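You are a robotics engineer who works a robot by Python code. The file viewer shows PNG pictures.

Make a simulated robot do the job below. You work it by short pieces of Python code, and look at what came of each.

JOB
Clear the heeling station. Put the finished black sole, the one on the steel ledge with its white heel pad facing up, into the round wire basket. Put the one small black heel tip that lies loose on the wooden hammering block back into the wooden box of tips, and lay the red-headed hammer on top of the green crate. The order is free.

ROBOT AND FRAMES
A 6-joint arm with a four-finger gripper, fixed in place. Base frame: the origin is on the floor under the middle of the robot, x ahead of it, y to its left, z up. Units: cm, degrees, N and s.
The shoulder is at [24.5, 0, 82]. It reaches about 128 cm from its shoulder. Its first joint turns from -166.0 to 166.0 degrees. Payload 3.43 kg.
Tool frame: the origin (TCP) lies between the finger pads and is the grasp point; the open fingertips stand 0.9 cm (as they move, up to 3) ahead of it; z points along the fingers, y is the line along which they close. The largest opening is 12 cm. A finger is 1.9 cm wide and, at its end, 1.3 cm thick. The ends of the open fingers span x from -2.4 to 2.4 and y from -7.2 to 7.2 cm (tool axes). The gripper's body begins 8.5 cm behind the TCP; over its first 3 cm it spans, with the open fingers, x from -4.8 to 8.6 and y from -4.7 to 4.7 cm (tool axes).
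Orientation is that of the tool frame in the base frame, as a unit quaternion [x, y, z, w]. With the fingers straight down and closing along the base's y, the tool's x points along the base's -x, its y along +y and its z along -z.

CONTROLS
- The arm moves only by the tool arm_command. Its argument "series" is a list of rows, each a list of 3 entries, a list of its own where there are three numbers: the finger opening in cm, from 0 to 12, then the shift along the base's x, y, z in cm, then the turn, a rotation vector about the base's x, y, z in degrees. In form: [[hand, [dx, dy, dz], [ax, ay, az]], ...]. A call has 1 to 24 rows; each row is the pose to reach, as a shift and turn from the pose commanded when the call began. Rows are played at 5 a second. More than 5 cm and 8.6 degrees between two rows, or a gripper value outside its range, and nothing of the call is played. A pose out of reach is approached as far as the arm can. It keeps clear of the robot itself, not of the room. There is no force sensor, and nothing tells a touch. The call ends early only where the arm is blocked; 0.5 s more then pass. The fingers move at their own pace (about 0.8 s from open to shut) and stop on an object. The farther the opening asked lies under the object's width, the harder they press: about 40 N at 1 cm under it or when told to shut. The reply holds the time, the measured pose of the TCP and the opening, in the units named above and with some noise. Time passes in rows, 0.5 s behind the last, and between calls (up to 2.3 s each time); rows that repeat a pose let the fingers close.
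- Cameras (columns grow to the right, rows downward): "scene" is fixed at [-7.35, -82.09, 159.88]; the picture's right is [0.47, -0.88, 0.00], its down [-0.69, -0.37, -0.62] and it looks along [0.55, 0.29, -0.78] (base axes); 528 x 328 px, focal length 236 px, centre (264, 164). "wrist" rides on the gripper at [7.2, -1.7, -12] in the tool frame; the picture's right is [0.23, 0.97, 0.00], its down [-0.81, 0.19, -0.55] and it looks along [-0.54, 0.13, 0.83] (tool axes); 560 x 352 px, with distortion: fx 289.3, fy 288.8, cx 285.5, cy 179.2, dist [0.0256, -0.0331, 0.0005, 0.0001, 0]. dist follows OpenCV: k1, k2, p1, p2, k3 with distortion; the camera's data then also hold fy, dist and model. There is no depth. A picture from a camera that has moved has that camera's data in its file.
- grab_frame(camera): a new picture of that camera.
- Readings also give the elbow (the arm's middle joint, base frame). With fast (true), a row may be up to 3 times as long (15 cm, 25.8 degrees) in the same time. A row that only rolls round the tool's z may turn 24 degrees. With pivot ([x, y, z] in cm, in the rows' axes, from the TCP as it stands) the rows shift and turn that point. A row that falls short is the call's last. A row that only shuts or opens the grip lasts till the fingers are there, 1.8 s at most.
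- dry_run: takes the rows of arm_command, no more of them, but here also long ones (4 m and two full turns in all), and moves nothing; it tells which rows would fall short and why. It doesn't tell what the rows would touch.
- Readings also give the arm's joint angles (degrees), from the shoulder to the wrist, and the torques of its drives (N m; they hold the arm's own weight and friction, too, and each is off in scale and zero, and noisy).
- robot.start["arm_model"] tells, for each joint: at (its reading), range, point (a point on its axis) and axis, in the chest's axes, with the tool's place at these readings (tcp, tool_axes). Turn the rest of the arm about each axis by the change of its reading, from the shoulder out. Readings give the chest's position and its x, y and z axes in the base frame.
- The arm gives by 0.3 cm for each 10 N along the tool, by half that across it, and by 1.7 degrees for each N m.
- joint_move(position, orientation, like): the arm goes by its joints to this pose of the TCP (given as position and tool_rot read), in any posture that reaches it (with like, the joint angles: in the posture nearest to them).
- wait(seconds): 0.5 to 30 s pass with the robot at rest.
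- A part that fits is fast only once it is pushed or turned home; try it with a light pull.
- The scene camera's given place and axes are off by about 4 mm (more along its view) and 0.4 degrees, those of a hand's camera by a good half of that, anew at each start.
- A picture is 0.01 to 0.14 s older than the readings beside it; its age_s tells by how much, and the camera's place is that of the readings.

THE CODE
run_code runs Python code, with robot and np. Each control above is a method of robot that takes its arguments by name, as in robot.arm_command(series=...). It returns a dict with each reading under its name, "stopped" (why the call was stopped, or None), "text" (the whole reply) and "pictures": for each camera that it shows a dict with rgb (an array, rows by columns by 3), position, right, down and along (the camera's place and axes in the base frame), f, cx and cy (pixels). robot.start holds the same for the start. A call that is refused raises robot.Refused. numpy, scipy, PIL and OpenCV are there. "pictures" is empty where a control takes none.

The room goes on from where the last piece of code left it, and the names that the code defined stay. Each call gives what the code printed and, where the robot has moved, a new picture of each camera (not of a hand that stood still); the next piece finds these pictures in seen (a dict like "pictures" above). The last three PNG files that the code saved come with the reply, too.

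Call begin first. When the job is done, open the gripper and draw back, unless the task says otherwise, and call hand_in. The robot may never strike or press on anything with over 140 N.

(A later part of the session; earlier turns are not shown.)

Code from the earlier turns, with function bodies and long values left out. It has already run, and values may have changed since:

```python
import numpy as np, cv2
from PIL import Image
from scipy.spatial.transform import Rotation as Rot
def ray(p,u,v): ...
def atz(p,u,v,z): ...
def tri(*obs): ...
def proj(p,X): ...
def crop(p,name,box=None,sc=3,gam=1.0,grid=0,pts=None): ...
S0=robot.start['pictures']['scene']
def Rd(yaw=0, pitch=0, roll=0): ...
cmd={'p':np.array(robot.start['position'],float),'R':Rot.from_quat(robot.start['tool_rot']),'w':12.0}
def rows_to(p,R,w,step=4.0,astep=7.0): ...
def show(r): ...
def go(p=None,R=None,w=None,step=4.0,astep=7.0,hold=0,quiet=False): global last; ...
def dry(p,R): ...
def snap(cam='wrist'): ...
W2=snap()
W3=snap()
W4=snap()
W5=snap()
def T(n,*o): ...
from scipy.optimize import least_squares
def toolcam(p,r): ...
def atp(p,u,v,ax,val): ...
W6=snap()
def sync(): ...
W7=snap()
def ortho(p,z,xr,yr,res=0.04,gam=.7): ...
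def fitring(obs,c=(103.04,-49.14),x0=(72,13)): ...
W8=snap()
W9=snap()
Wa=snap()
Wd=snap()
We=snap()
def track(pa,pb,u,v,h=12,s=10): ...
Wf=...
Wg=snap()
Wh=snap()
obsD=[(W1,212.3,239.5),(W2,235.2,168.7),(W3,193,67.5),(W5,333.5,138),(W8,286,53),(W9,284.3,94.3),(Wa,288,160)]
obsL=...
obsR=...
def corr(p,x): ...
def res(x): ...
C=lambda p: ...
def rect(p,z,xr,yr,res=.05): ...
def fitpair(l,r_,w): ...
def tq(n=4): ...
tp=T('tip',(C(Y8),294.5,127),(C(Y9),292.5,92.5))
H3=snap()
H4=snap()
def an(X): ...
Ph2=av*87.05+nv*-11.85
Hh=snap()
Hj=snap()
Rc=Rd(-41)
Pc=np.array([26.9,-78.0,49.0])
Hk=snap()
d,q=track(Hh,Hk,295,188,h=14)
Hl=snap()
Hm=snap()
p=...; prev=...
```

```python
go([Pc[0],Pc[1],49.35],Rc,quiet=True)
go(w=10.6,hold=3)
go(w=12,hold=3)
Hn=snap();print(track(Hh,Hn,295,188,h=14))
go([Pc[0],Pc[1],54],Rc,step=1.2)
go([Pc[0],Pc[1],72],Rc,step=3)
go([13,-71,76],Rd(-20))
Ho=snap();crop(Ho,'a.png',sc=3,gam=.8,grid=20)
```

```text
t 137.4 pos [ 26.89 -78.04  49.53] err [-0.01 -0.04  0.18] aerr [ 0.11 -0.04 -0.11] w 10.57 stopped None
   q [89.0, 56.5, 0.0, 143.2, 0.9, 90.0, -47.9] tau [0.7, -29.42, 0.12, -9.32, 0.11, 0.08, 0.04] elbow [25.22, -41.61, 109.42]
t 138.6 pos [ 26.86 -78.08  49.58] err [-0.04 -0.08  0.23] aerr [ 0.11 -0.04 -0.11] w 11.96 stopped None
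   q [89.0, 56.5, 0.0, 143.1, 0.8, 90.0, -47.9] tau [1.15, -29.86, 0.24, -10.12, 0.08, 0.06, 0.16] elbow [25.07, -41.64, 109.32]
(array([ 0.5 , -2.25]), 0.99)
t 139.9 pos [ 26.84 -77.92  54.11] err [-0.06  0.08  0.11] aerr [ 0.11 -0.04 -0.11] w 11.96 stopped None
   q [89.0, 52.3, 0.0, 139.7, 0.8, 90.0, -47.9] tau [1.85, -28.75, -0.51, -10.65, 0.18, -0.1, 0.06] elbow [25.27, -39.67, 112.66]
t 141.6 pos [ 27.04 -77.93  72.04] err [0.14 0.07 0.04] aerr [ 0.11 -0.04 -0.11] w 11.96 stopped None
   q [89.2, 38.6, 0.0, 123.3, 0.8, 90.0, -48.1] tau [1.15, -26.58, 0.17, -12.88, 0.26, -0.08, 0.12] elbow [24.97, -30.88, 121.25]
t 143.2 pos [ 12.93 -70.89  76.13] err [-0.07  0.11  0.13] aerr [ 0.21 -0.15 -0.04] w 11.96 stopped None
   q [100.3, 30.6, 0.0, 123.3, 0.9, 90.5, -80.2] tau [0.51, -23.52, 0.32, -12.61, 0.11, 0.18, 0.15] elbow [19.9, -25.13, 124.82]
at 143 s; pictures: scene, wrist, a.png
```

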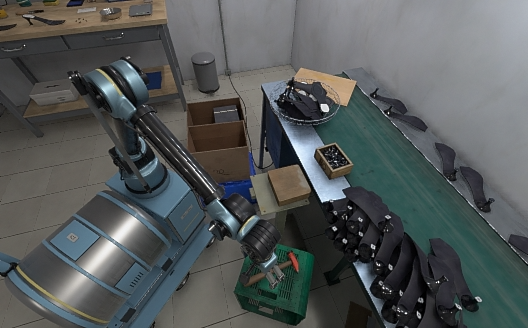

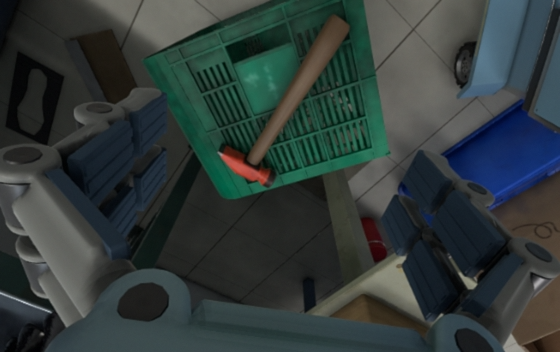

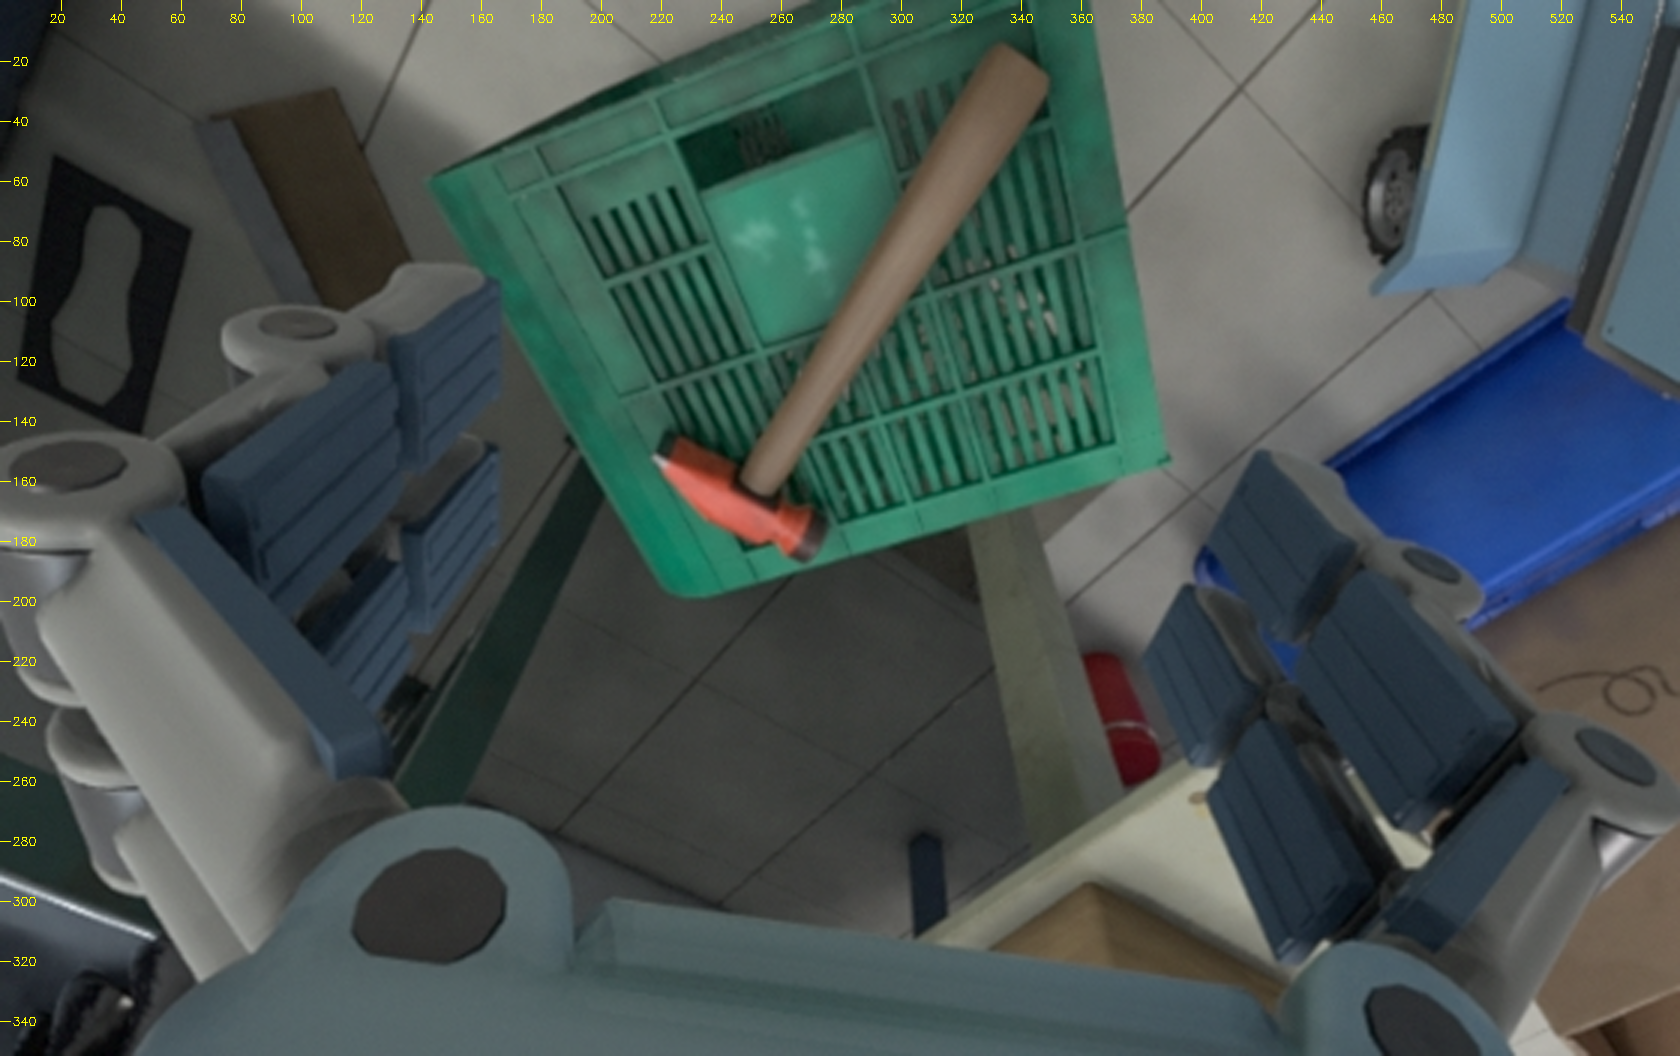

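```python
go([20,-65,98],Rd(-20))
go([70,-66,102],Rd(0))
F1=snap();crop(F1,'a.png',sc=3,gam=.7,grid=20,pts=proj(C(F1),tp))
go([45,-50,105],Rd(0))
go([30.65,-30,107.75],Rd(0))
robot.wait(seconds=3)
SF=snap('scene')
box=(220,50,440,328)
crop(S0,'t.png',box=box,sc=4,gam=.8);a=np.array(Image.open('t.png'))
crop(SF,'t.png',box=box,sc=4,gam=.8);b=np.array(Image.open('t.png'))
Image.fromarray(np.hstack([a,b])).save('t.png')
```

```text
t 145.0 pos [ 20.04 -64.85  98.11] err [0.04 0.15 0.11] aerr [ 0.23 -0.04 -0.15] w 11.96 stopped None
   q [95.4, 13.6, 0.0, 100.1, 0.8, 90.4, -75.2] tau [1.18, -18.38, 0.51, -14.96, 0.1, 0.16, 0.03] elbow [23.47, -11.73, 130.64]
t 148.7 pos [ 70.11 -65.82 102.09] err [0.11 0.18 0.09] aerr [ 0.    0.   -0.11] w 11.96 stopped None
   q [56.3, 30.1, 0.0, 87.1, 0.6, 89.5, -56.3] tau [0.42, -26.16, 0.38, -15.91, 0.17, 0.17, 0.07] elbow [38.25, -21.15, 125.15]
t 150.9 pos [ 45.04 -50.1  105.07] err [ 0.04 -0.1   0.07] aerr [-0.11  0.    0.  ] w 11.96 stopped None
   q [69.4, -0.9, 0.0, 92.5, 0.8, 89.6, -69.4] tau [0.46, -12.79, -0.46, -14.55, 0.06, 0.08, 0.1] elbow [24.24, 0.66, 131.91]
t 152.9 pos [ 30.7  -30.03 107.84] err [ 0.05 -0.03  0.09] aerr [-0.23 -0.11 -0.11] w 11.96 stopped None
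   q [81.5, -28.1, 0.0, 81.4, 0.8, 89.7, -81.5] tau [0.1, -0.85, 0.4, -14.86, 0.0, 0.21, 0.18] elbow [20.89, 23.14, 125.89]
at 156 s; pictures: scene, wrist, a.png, t.png
```

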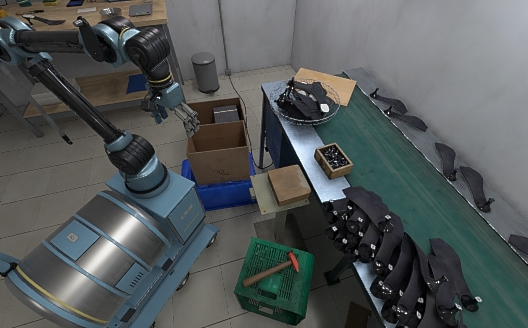

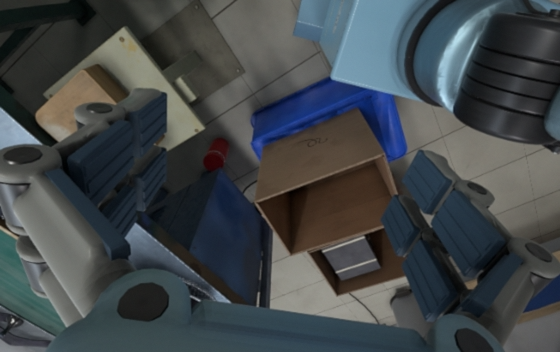

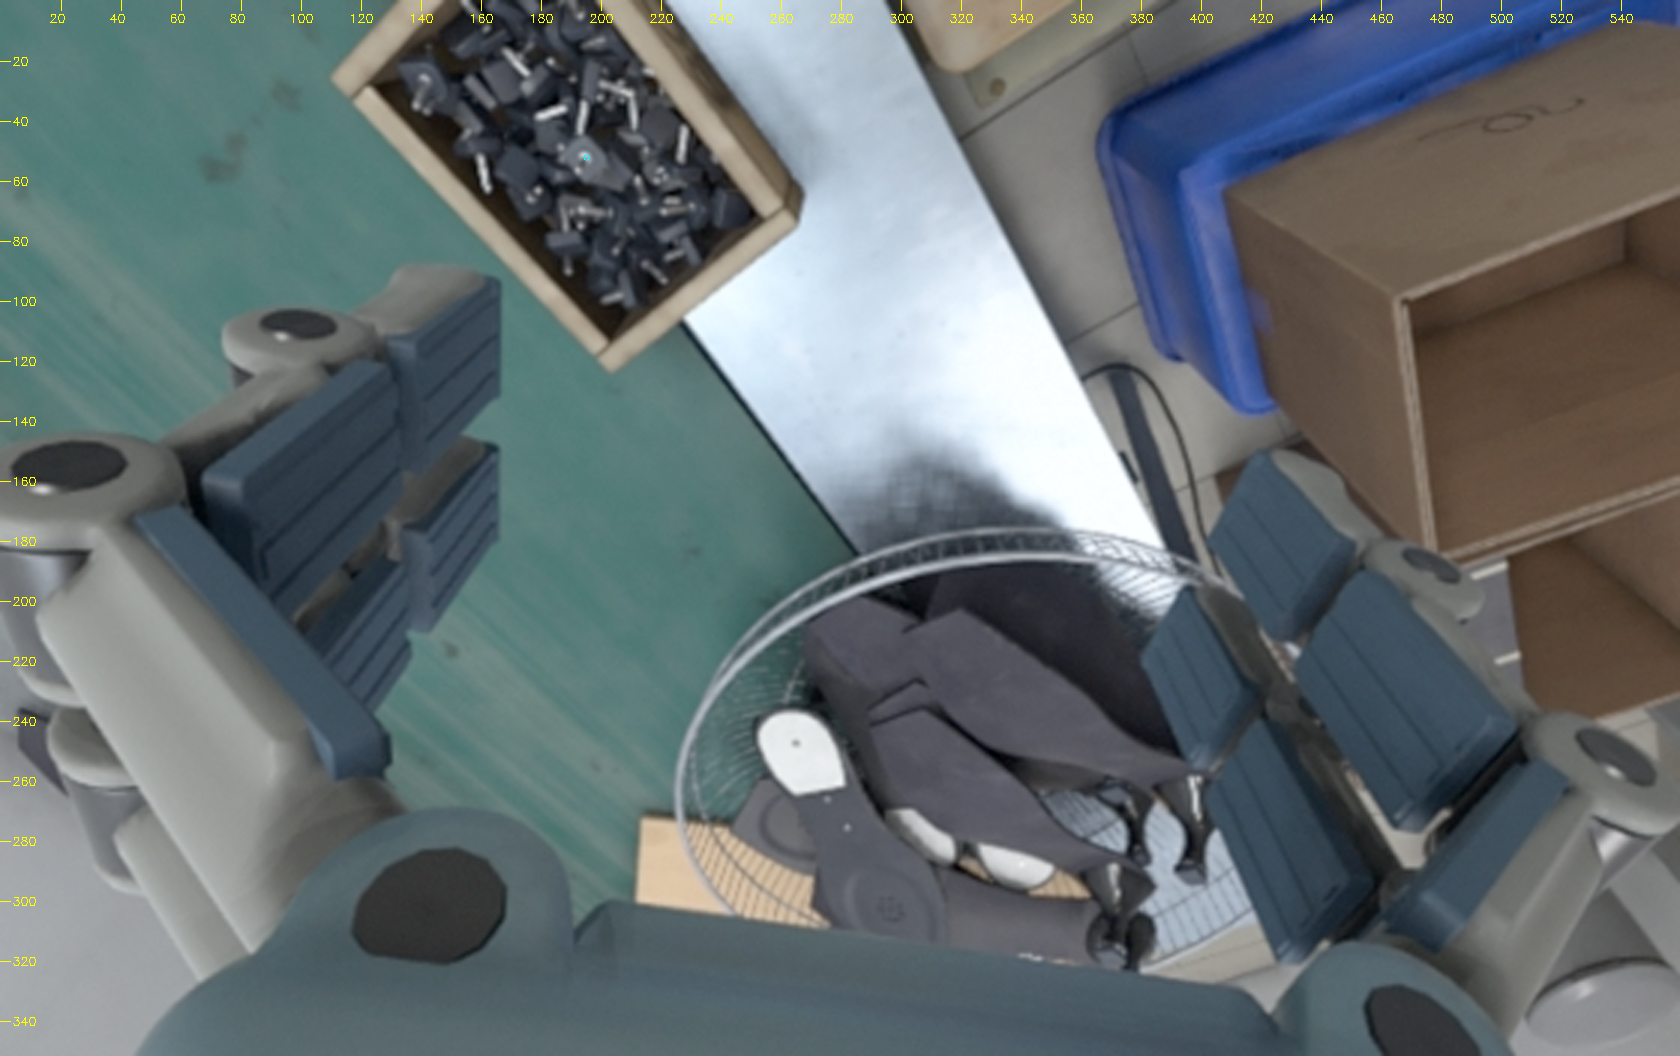

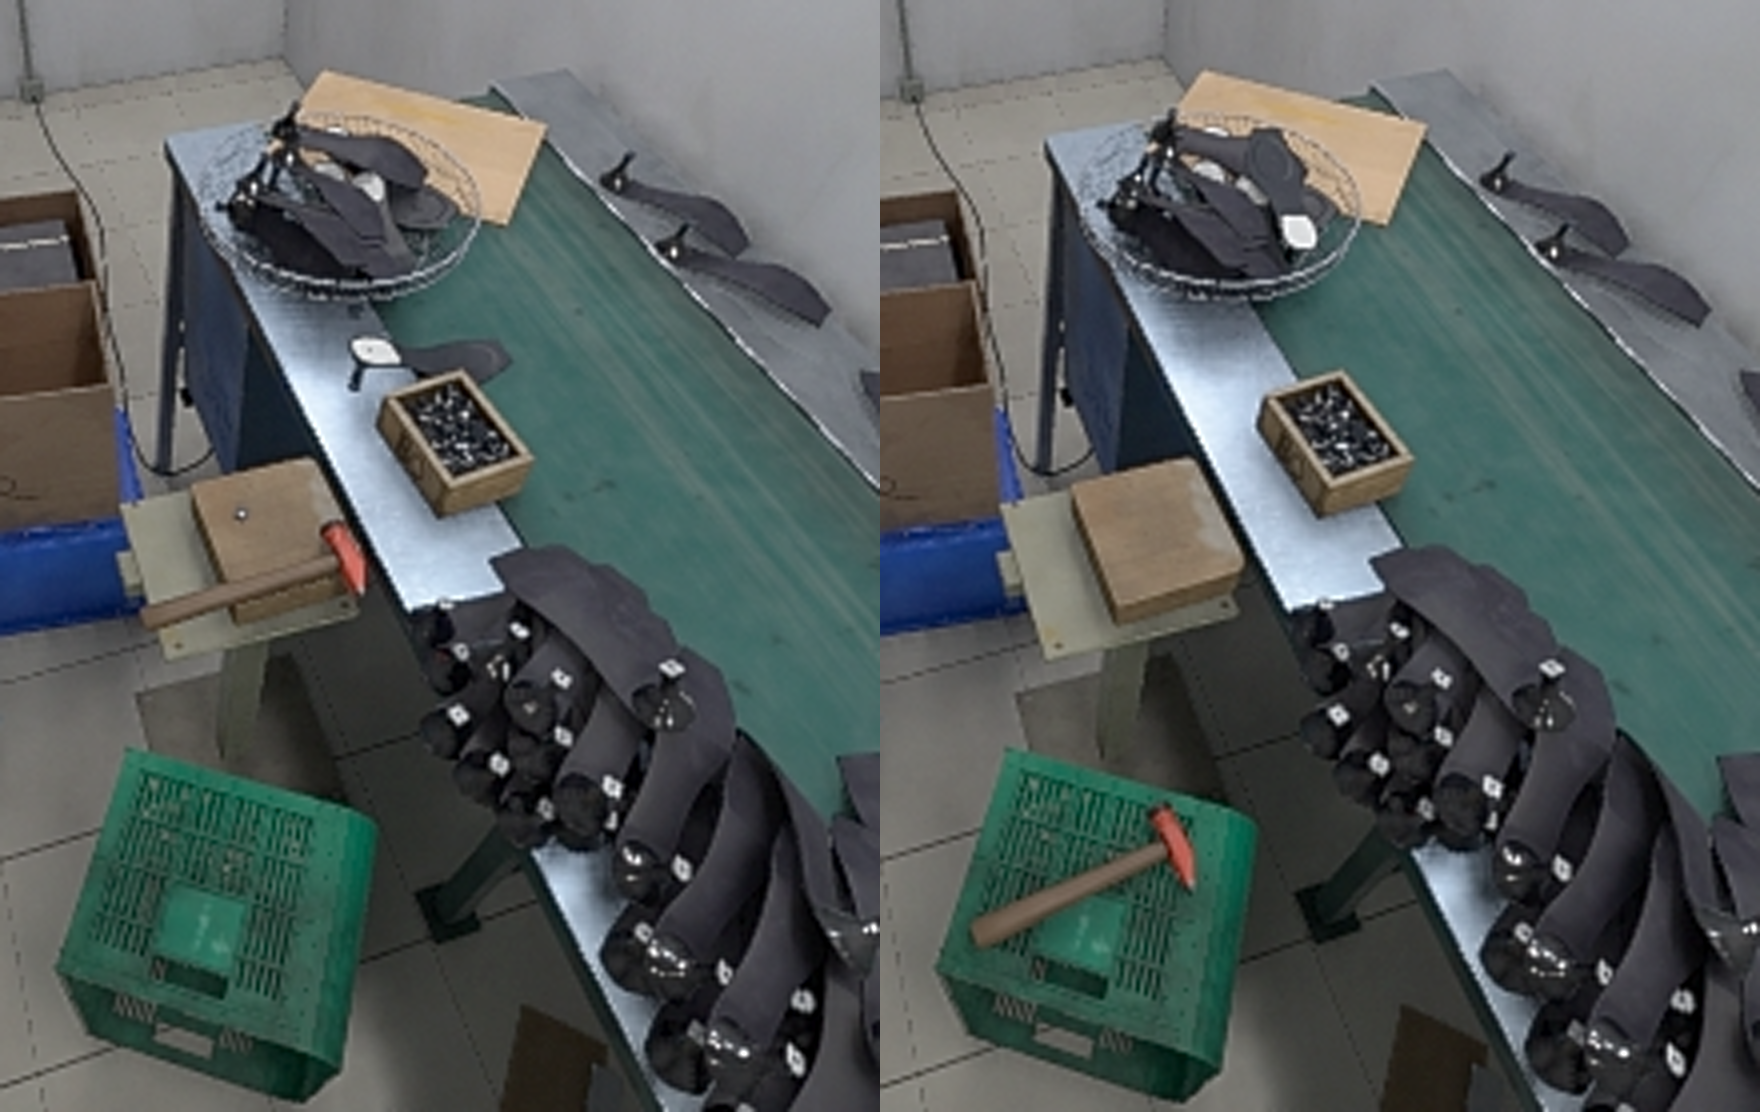

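```python
tiles=[]
for p,b in ((W6,(265,85,365,245)),(Wh,(265,80,365,240))):
    crop(p,'t.png',box=b,sc=7,gam=.5,grid=10);tiles.append(np.array(Image.open('t.png')))
Image.fromarray(np.hstack(tiles)).save('t.png')
crop(Wf,'a.png',box=(270,0,420,270),sc=4,gam=.5,grid=20);crop(Wg,'b.png',box=(270,0,420,270),sc=4,gam=.5,grid=20)
Image.fromarray(np.hstack([np.array(Image.open('a.png')),np.array(Image.open('b.png'))])).save('a.png')
T('after corner b',(C(Wh),311,203),(C(F1),295.5,270),(C(Wg),299,205.5))
T('after rivet1',(C(Wh),319.7,195),(C(Wg),313,198.5))
T('before corner b',(C(W7),315.5,202),(C(W6),316.5,210),(C(W4),273.5,193),(C(W5),332.5,279.5),(C(W3),233,233))
T('before dot',(C(W3),248.5,245.5),(C(W4),288.5,207),(C(W5),344,290),(C(W6),333,226),(C(Wf),298,228))
T('before rivet1',(C(W7),322.5,190.5),(C(Wd),328.5,84.5))
T('after rivet2',(C(Wg),330,167.5),(C(Wh),311,180))
```

```text
after corner b [106.75 -55.39  76.93] [0.1  0.11 0.15]
after rivet1 [106.08 -54.19  75.63] [0.11 0.11]
before corner b [107.32 -54.66  77.19] [0.05 0.03 0.06 0.09 0.11]
before dot [110.76 -50.99  76.3 ] [0.1  0.15 0.3  0.27 0.27]
before rivet1 [103.68 -55.36  77.11] [1.59 1.59]
after rivet2 [102.97 -56.41  75.9 ] [0.31 0.31]
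at 156 s; pictures: t.png, b.png, a.png
```

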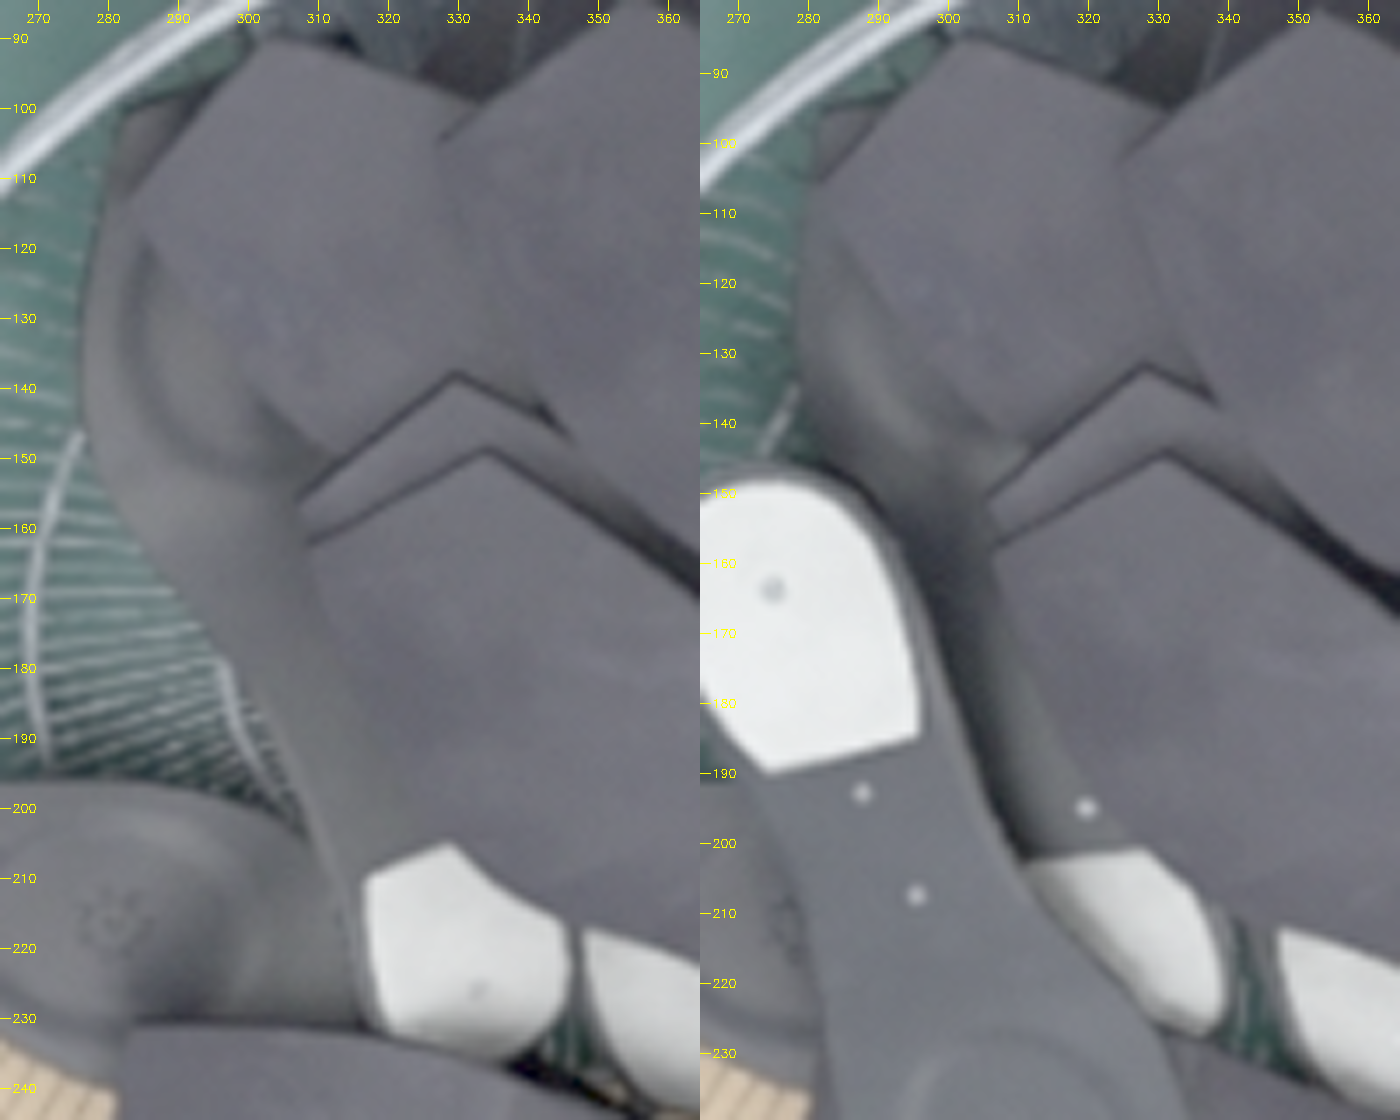

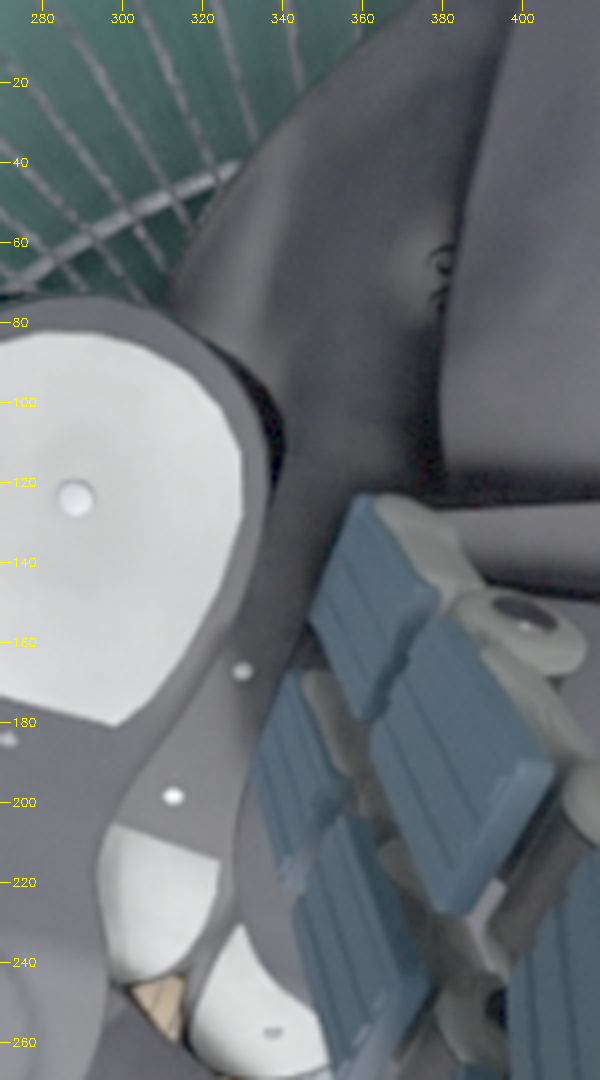

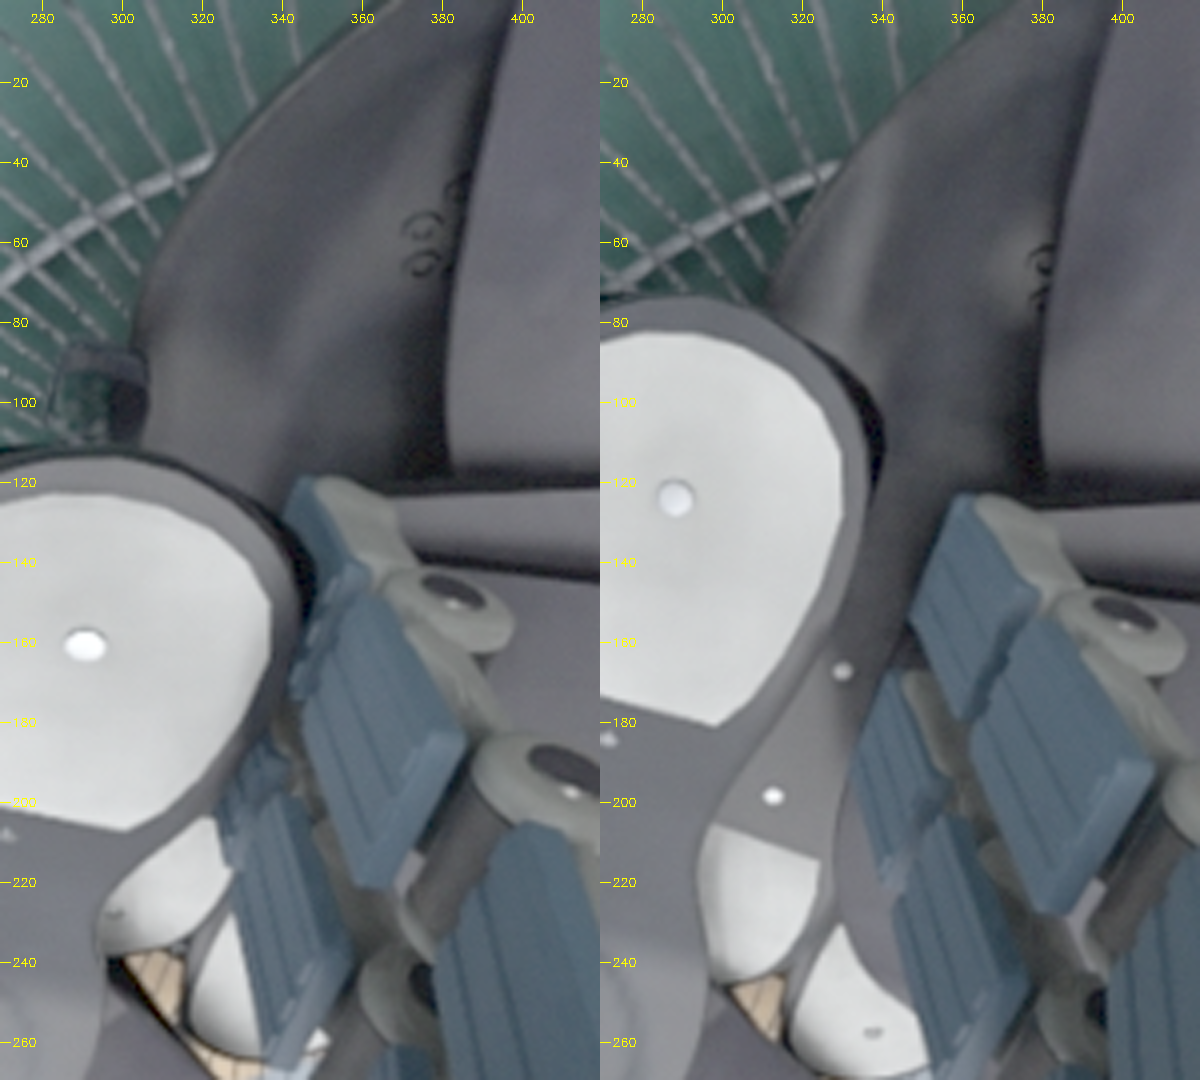

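```python
def TT(*o): return tri(*[(C(p),u,v) for p,u,v in o])[0]
M={'dot':TT(*obsD),'logo':TT(*obsL),'r2':TT(*obsR),
'r1':TT((W2,213.7,175.3),(W3,172.6,82),(W4,221.5,17.3),(W5,303.7,147.3),(W8,276,92.5),(W9,272.5,138.5),(Wa,270,207.5)),
'cR':TT((W2,211,167),(W3,167.7,69.5),(W5,304.3,137.5),(W8,263.5,82),(W9,255.7,128),(Wa,247,197)),
'cL':TT((W2,223,182.5),(W3,184,89.5),(W5,315,154.5),(W4,234,24),(W8,292,89.5),(W9,293,136),(Wa,299.5,207)),
'tR':TT((W4,141.5,65),(W5,219.5,171.5),(W8,244,182),(W9,235.5,231.5),(W6,165,58)),
'tL':TT((W4,162,87),(W5,234,188),(W8,269.5,187),(W9,268,237),(W6,187,85))}
o0=M['dot'];ax=(M['tR']+M['tL'])/2-o0;ax[2]=0;ax/=np.linalg.norm(ax);B=np.stack([ax,np.cross([0,0,1],ax),[0,0,1]])
M={k:B@(v-o0) for k,v in M.items()};print(M)
def fit(obs,edge,x0):
    def res(x):
        R=Rot.from_euler('ZYX',x[3:],degrees=True);f=lambda k:x[:3]+R.apply(M[k]);out=[]
        for k,p,u,v,s in obs: out+=list((proj(C(p),f(k))[0]-[u,v])/s)
        for p,u,v in edge:
            a,b=proj(C(p),[f('cL'),f('cR')]);d=(b-a)/np.linalg.norm(b-a);out.append(d[0]*(v-a[1])-d[1]*(u-a[0]))
        return np.array(out)
    f=least_squares(res,x0);print(f.x,'rms',np.sqrt((f.fun**2).mean()),'sd',np.sqrt(np.diag(np.linalg.inv(f.jac.T@f.jac))));return f.x
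bef=[('dot',W3,248.5,245.5,1),('dot',W4,288.5,207,1),('dot',W5,344,290,1),('dot',W6,333,226,1),('dot',Wf,298,228,1),
('cL',W7,315.5,202,1),('cL',W6,316.5,210,1),('cL',W4,273.5,193,1),('cL',W5,332.5,279.5,1),('cL',W3,233,233,1),
('tL',W6,282,100.5,1),('tL',W7,279.5,84,1),('tL',W4,236.5,102,1),('logo',Wf,384,59,4),('r1',W7,322.5,190.5,2)]
xb=fit(bef,[(W6,328.5,205.5),(W7,329,196.5),(W4,283,189.5),(W5,340,276.5)],[110.7,-51,76.3,-150,-15,0])
aft=[('r1',Wg,313,198.5,1),('r1',Wh,319.7,195,1),('r2',Wg,330,167.5,1),('cR',Wg,325,214,1),('cR',Wh,328,201,1.5),('tL',Wh,281.5,96,1),('logo',Wg,390,68,4)]
xa=fit(aft,[(Wg,299,205.5),(Wh,311,203),(F1,295.5,270)],xb)
Rb_,Ra_=[Rot.from_euler('ZYX',x[3:],degrees=True) for x in (xb,xa)]
print('turn',np.degrees((Ra_*Rb_.inv()).magnitude()),'shift of middle',xa[:3]+Ra_.apply(M['r2'])-xb[:3]-Rb_.apply(M['r2']))
```

```text
{'dot': array([0., 0., 0.]), 'logo': array([15.47, -0.32, -6.4 ]), 'r2': array([ 7.6 , -0.17, -3.71]), 'r1': array([ 4.73, -0.11, -1.98]), 'cR': array([ 3.69, -1.7 , -1.32]), 'cL': array([ 3.75,  1.51, -1.19]), 'tR': array([20.86, -2.12, -6.22]), 'tL': array([20.87,  2.12, -6.21])}
[ 110.41  -51.32   76.59 -156.57  -11.53   19.59] rms 1.0223156396730566 sd [0.09 0.07 0.1  1.13 1.09 4.19]
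[ 110.84  -52.06   76.36 -152.52  -13.04   -4.92] rms 1.067717365134451 sd [0.11 0.14 0.14 1.21 1.48 3.24]
turn 24.025284042226193 shift of middle [-0.04  0.13 -0.13]
at 156 s; pictures: none, as the robot has not moved
```

```python
go([60,-50,105],Rd(0))
go([88,-54,98],Rd(0))
N=[]
for p,R in (([97,-54,93],Rd(0)),([100,-58,91],Rd(35)),([103,-50,91],Rd(-40)),([104,-47,92],Rd(-90))):
    dp=np.array(p,float)-cmd['p'];rv=(R*cmd['R'].inv()).as_rotvec(degrees=True)
    t=robot.dry_run(series=[[12,dp.tolist(),rv.tolist()]])['text'];print(t)
    if 'every row' in t:
        go(p,R,quiet=True);N.append(snap())
def mp(x): 
    R=Rot.from_euler('ZYX',x[3:],degrees=True);return np.array([x[:3]+R.apply(v) for v in M.values()])
tiles=[]
for p in N:
    u,v=proj(C(p),[107,-53.5,76])[0].astype(int);u=np.clip(u,60,500);v=np.clip(v,60,290)
    crop(p,'t.png',box=(u-60,v-60,u+60,v+60),sc=6,gam=.55,grid=10,pts=proj(C(p),mp(xa)));tiles.append(np.array(Image.open('t.png')))
while len(tiles)<4: tiles.append(tiles[0]*0)
Image.fromarray(np.vstack([np.hstack(tiles[:2]),np.hstack(tiles[2:])])).save('t.png')
```

```text
t 158.1 pos [ 60.06 -49.95 105.02] err [0.06 0.05 0.02] aerr [ 0.34  0.11 -0.11] w 11.96 stopped None
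   q [55.9, 7.3, 0.0, 91.6, 0.7, 89.9, -55.8] tau [1.56, -16.34, 0.02, -15.35, 0.2, 0.12, -0.02] elbow [28.1, -5.3, 131.37]
t 160.3 pos [ 88.08 -54.    98.04] err [0.08 0.   0.04] aerr [ 0.11 -0.11 -0.11] w 11.96 stopped None
   q [41.1, 34.1, 0.0, 89.5, 0.7, 89.5, -41.0] tau [1.55, -27.46, -0.09, -15.21, 0.18, 0.06, 0.05] elbow [45.63, -18.22, 123.28]
every row is in reach
every row is in reach
every row is in reach
every row is in reach
at 168 s; pictures: scene, wrist, t.png
```

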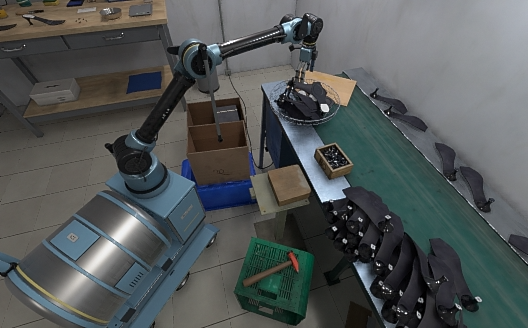

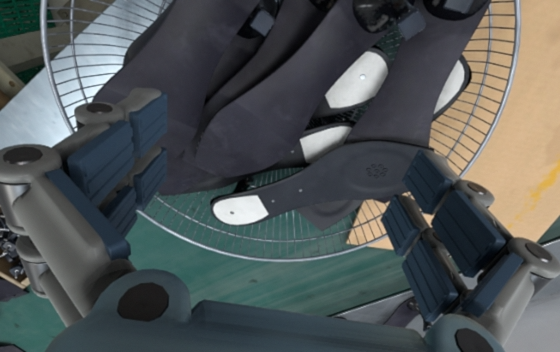

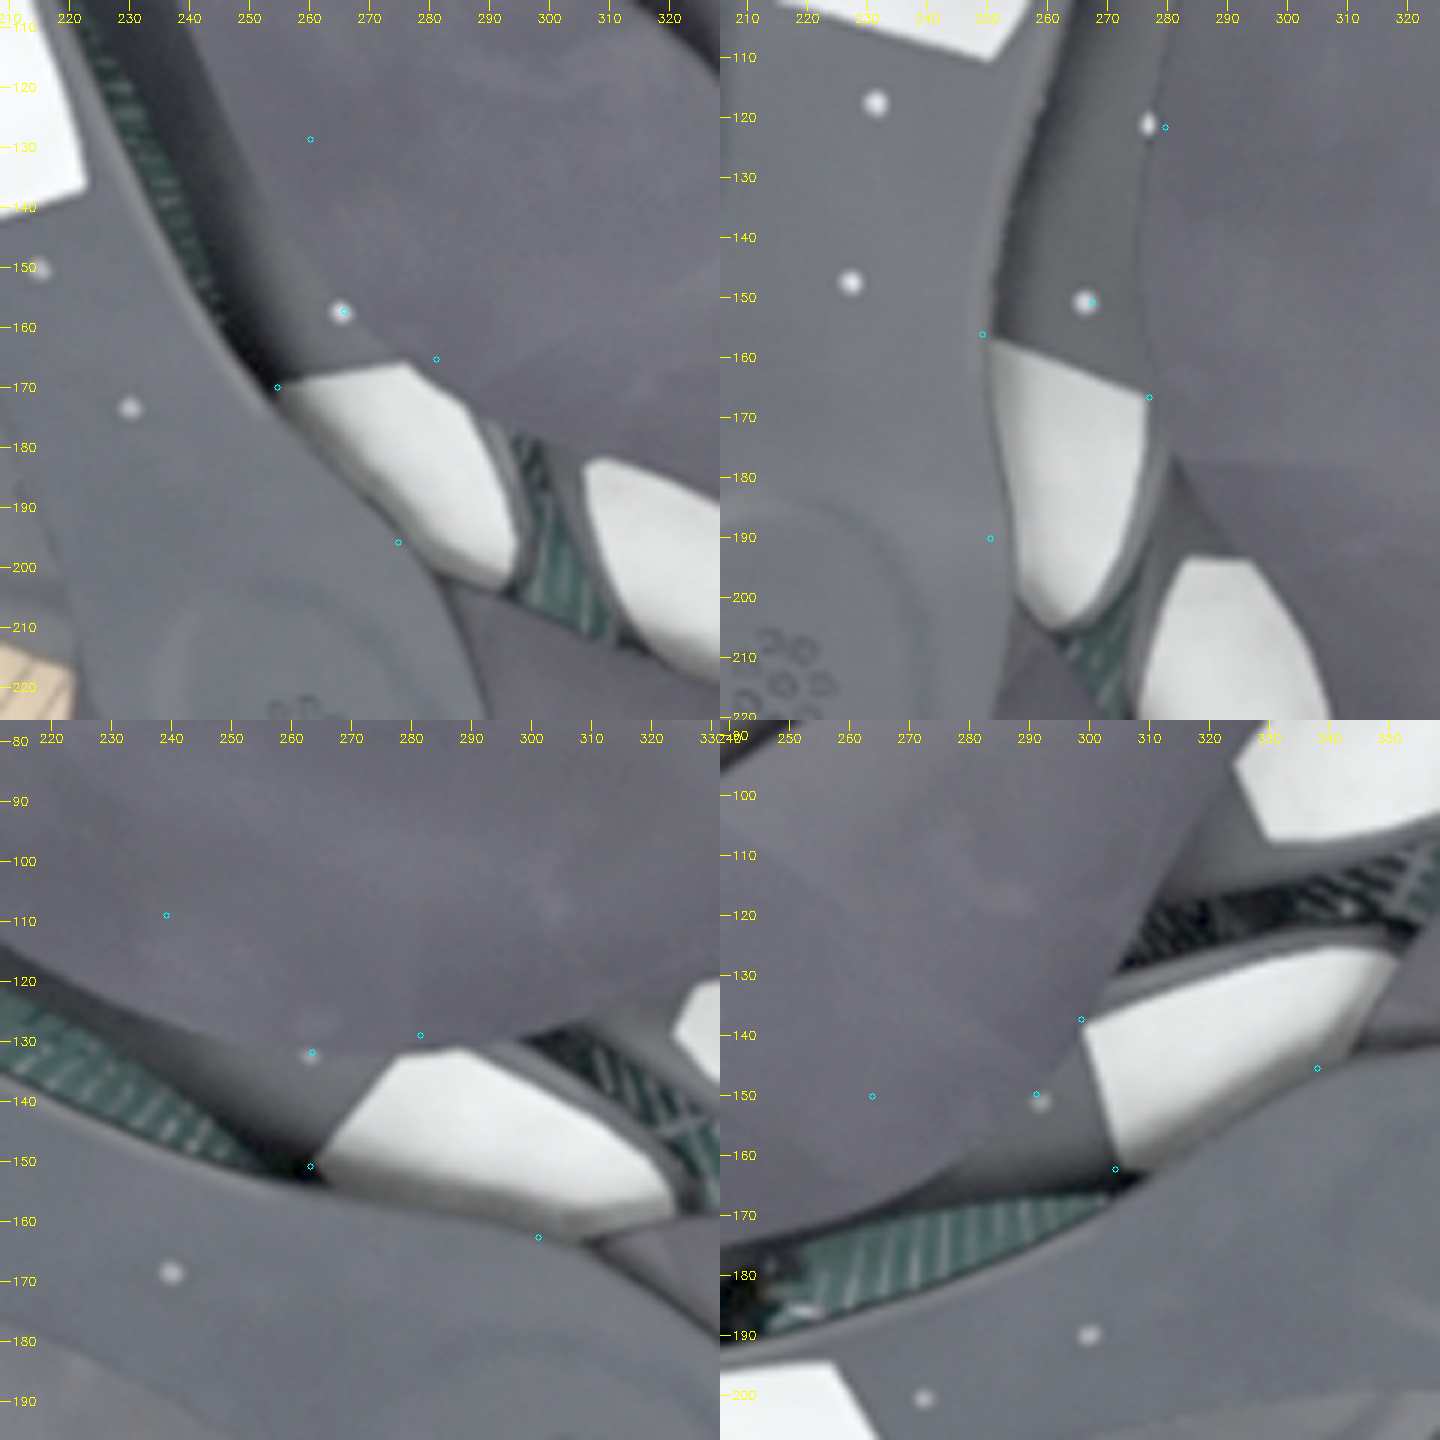

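```python
go([88,-52,100],Rd(-30),quiet=True)
aft2=aft+[('r1',N[0],265.3,157.5,.7),('cL',N[0],254.7,170,1),('r1',N[1],266.3,151,.7),('r2',N[1],277.3,121.3,1),('cR',N[1],276.5,166.5,.7),('r1',N[2],263,132.2,.7),('cL',N[2],264.5,151,1),('r1',N[3],292,151,.7),('cR',N[3],299,138,.7),('cL',N[3],305,162,1)]
aft2=[o for o in aft2 if not(o[0]=='cR' and o[1] is Wh)]
xa=fit(aft2,[(Wg,299,205.5),(Wh,311,203),(Wh,328,201),(N[0],276,166),(N[1],251,157),(N[2],277.5,133)],xa)
Ra_=Rot.from_euler('ZYX',xa[3:],degrees=True);print('turn',np.degrees((Ra_*Rb_.inv()).magnitude()))
tiles=[]
for p in (W7,Wd,We,Wf,W5,W4):
    u,v=proj(C(p),[107,-53.5,76])[0].astype(int);u=np.clip(u,45,515);v=np.clip(v,45,305)
    crop(p,'t.png',box=(u-45,v-45,u+45,v+45),sc=6,gam=.55,grid=10,pts=proj(C(p),mp(xb)));tiles.append(np.array(Image.open('t.png')))
Image.fromarray(np.vstack([np.hstack(tiles[:3]),np.hstack(tiles[3:])])).save('t.png')
```

```text
[ 110.87  -52.09   76.33 -152.53  -13.28   -4.63] rms 0.9047768398874836 sd [0.04 0.04 0.11 0.8  1.14 2.06]
turn 23.746028187733526
at 170 s; pictures: scene, wrist, t.png
```

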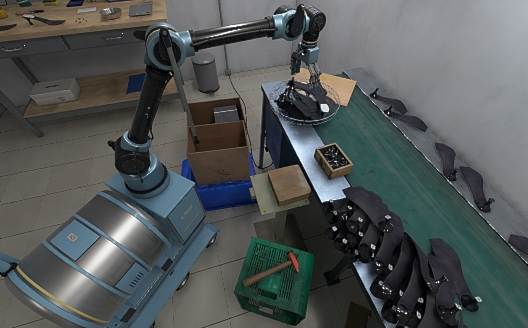

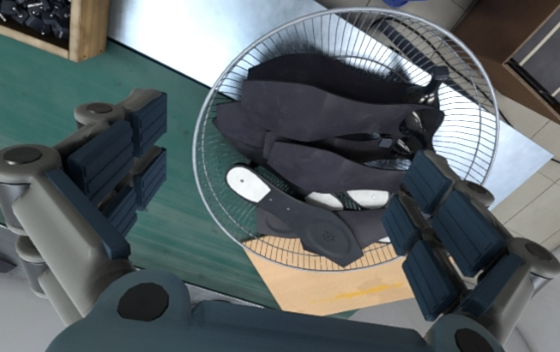

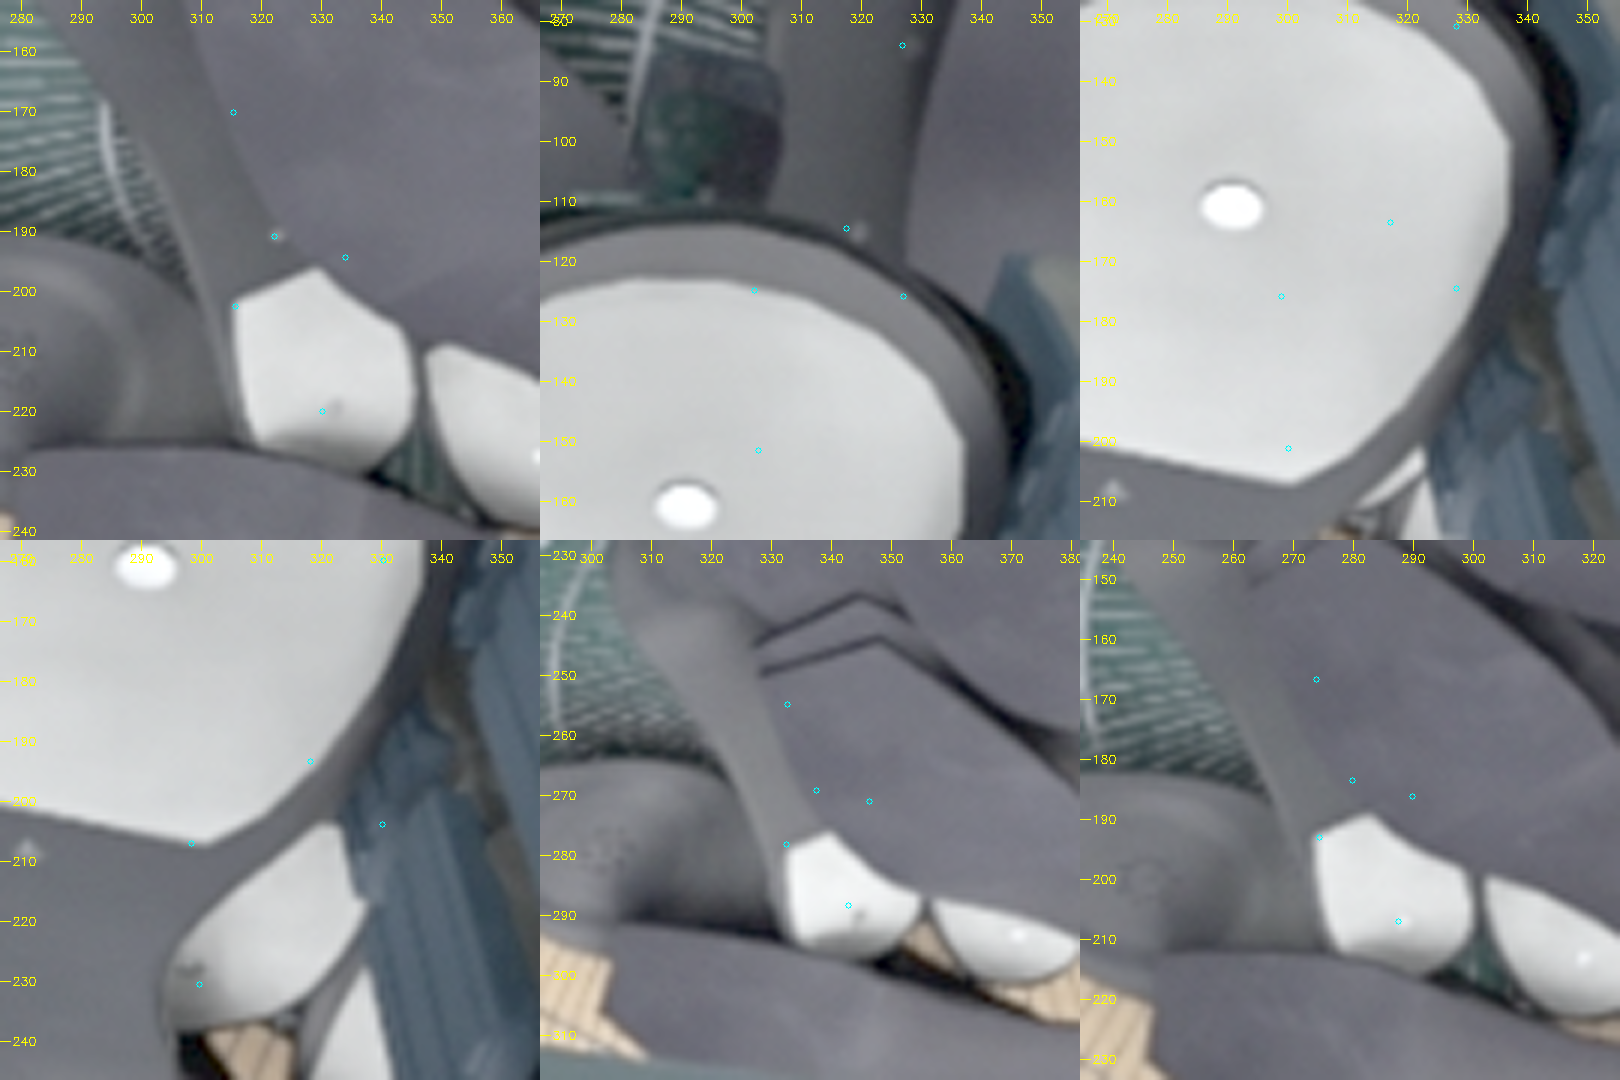

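```python
bef2=[o for o in bef if o[1] is not Wf and o[0]!='r1']+[('r1',W7,322.6,190.7,.7),('r1',Wd,319.5,115,.7),('r2',Wd,328.5,84.5,.7),('dot',W7,332.5,219.5,.7),('logo',We,377,35,3)]
xb=fit(bef2,[(W6,328.5,205.5),(W7,329,196.2),(W4,283,189.5),(W5,339.5,276.3)],xb)
Rb_=Rot.from_euler('ZYX',xb[3:],degrees=True);print('turn',np.degrees((Ra_*Rb_.inv()).magnitude()),'shift',xa[:3]-xb[:3])
go([60,-50,105],Rd(0))
go([30.65,-30,107.75],Rd(0),w=12)
robot.wait(seconds=2)
crop(snap('scene'),'t.png',box=(220,50,440,328),sc=4,gam=.8)
```

```text
[ 110.12  -51.27   76.93 -156.37  -11.47   20.75] rms 0.7138319753128513 sd [0.08 0.06 0.11 0.85 0.84 3.04]
turn 24.89858179364323 shift [ 0.75 -0.83 -0.6 ]
t 172.5 pos [ 59.96 -49.96 105.06] err [-0.04  0.04  0.06] aerr [ 0.34 -0.34 -0.34] w 11.96 stopped None
   q [56.2, 7.1, 0.0, 91.7, 1.2, 89.6, -55.9] tau [0.03, -15.97, -0.35, -15.2, 0.25, -0.11, 0.16] elbow [27.68, -5.09, 131.11]
t 175.3 pos [ 30.69 -29.99 107.89] err [0.04 0.01 0.14] aerr [ 0.23 -0.23 -0.23] w 11.96 stopped None
   q [81.9, -27.8, 0.0, 81.5, 0.9, 90.0, -81.6] tau [0.91, -0.95, -0.77, -15.06, 0.11, 0.25, 0.06] elbow [21.14, 23.01, 126.23]
at 177 s; pictures: scene, wrist, t.png
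```

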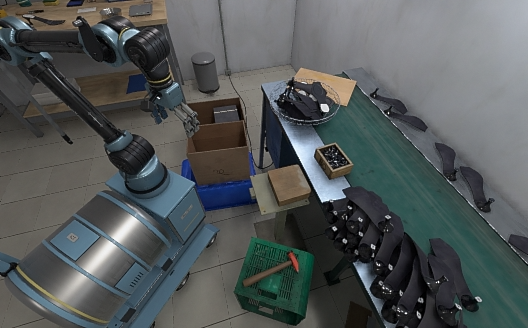

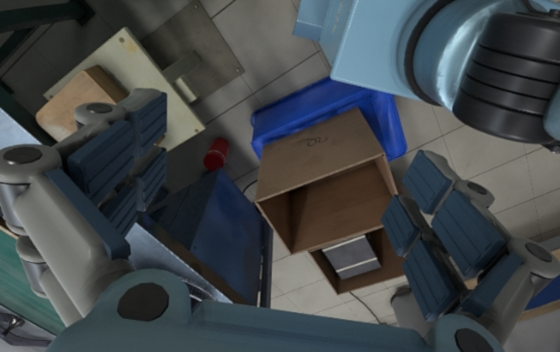

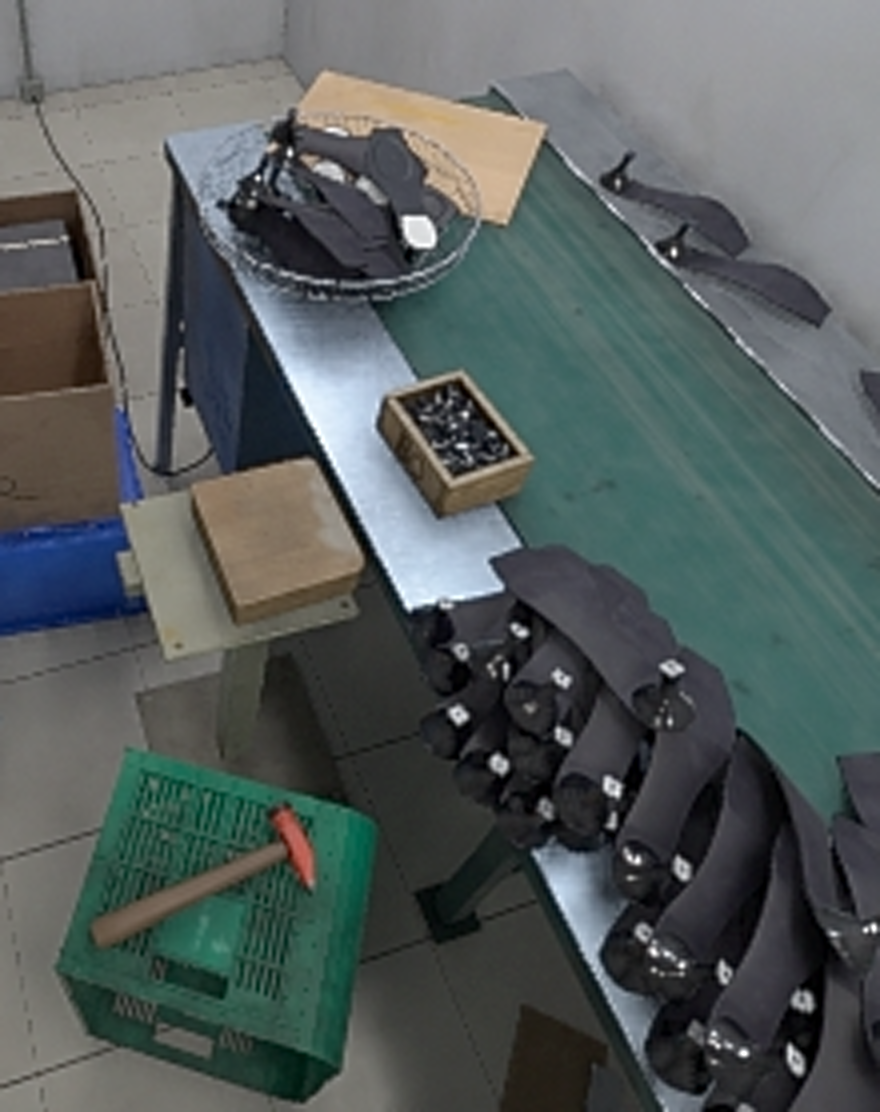

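```python
zt=o0[2]-6.35
pts=[B@(atz(C(p),u,v,zt)-o0) for p,L in ((W8,[(290.5,138),(288,152),(281,169),(269.5,187)]),(W9,[(291.5,190),(288,205),(279,222),(268,237)]),(W7,[(183,73),(205,67),(225,57),(238,42)]),(W6,[(187,85),(208,79),(228,70),(241,55)])) for u,v in L]
pts=np.array(pts);co=np.polyfit(pts[:,0],pts[:,1],2);print(pts[np.argsort(pts[:,0])][:,:2].T,np.std(np.polyval(co,pts[:,0])-pts[:,1]))
s=np.linspace(11,21,200);OL=np.stack([s,np.polyval(co,s),np.full_like(s,-6.35)],1)
def fit2(obs,edge,outl,x0):
    def res(x):
        R=Rot.from_euler('ZYX',x[3:],degrees=True);f=lambda k:x[:3]+R.apply(M[k]);out=[]
        for k,p,u,v,s in obs: out+=list((proj(C(p),f(k))[0]-[u,v])/s)
        for p,u,v in edge:
            a,b=proj(C(p),[f('cL'),f('cR')]);d=(b-a)/np.linalg.norm(b-a);out.append(d[0]*(v-a[1])-d[1]*(u-a[0]))
        for p,u,v in outl:
            q=proj(C(p),x[:3]+R.apply(OL));i=min(np.argmin(np.linalg.norm(q-[u,v],axis=1)),198);d=q[i+1]-q[i];d/=np.linalg.norm(d)
            out.append((d[0]*(v-q[i,1])-d[1]*(u-q[i,0]))/1.5)
        return np.array(out)
    f=least_squares(res,x0);print(f.x,'rms',np.sqrt((f.fun**2).mean()),'sd',np.sqrt(np.diag(np.linalg.inv(f.jac.T@f.jac))),f.fun[-len(outl):]);return f.x
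xb2=fit2(bef2,[(W6,328.5,205.5),(W7,329,196.2),(W4,283,189.5),(W5,339.5,276.3)],[(We,335,2),(We,320,21),(We,308,47),(Wf,355,3),(Wf,325,37),(Wf,310,60),(W6,277.5,125),(W6,276.5,140),(W7,275,105),(W7,273,125),(W4,235,125),(W5,303.5,232)],xb)
xa2=fit2(aft2,[(Wg,299,205.5),(Wh,311,203),(Wh,328,201),(N[0],276,166),(N[1],251,157),(N[2],277.5,133)],[(Wg,360,5),(Wg,340,25),(Wg,325,45),(Wh,280,105),(Wh,278.5,125)],xa)
print(np.degrees((Rot.from_euler('ZYX',xa2[3:],degrees=True)*Rot.from_euler('ZYX',xb2[3:],degrees=True).inv()).magnitude()))
```

```text
[[11.79 12.03 12.04 12.86 14.08 14.66 14.74 15.16 17.18 17.81 17.87 18.12
  20.88 20.91 20.94 21.03]
 [ 3.31  3.17  3.2   3.55  3.48  3.68  3.75  3.64  3.1   3.17  3.16  3.12
   2.03  2.1   2.16  2.22]] 0.11069969524855573
[ 110.2   -51.16   76.96 -154.32   -8.01   17.33] rms 1.3394690757754188 sd [0.07 0.05 0.11 0.58 0.74 2.19] [ 1.78 -0.71 -1.29  0.59 -2.69 -4.23  0.63 -1.41  0.68 -1.66 -1.38 -1.1 ]
[ 110.83  -52.05   76.53 -151.81  -10.73   -4.61] rms 1.1205902230546196 sd [0.03 0.04 0.1  0.67 0.91 1.94] [ 1.17 -1.42 -3.05  1.45 -0.13]
21.83734094720817
at 177 s; pictures: none, as the robot has not moved
```

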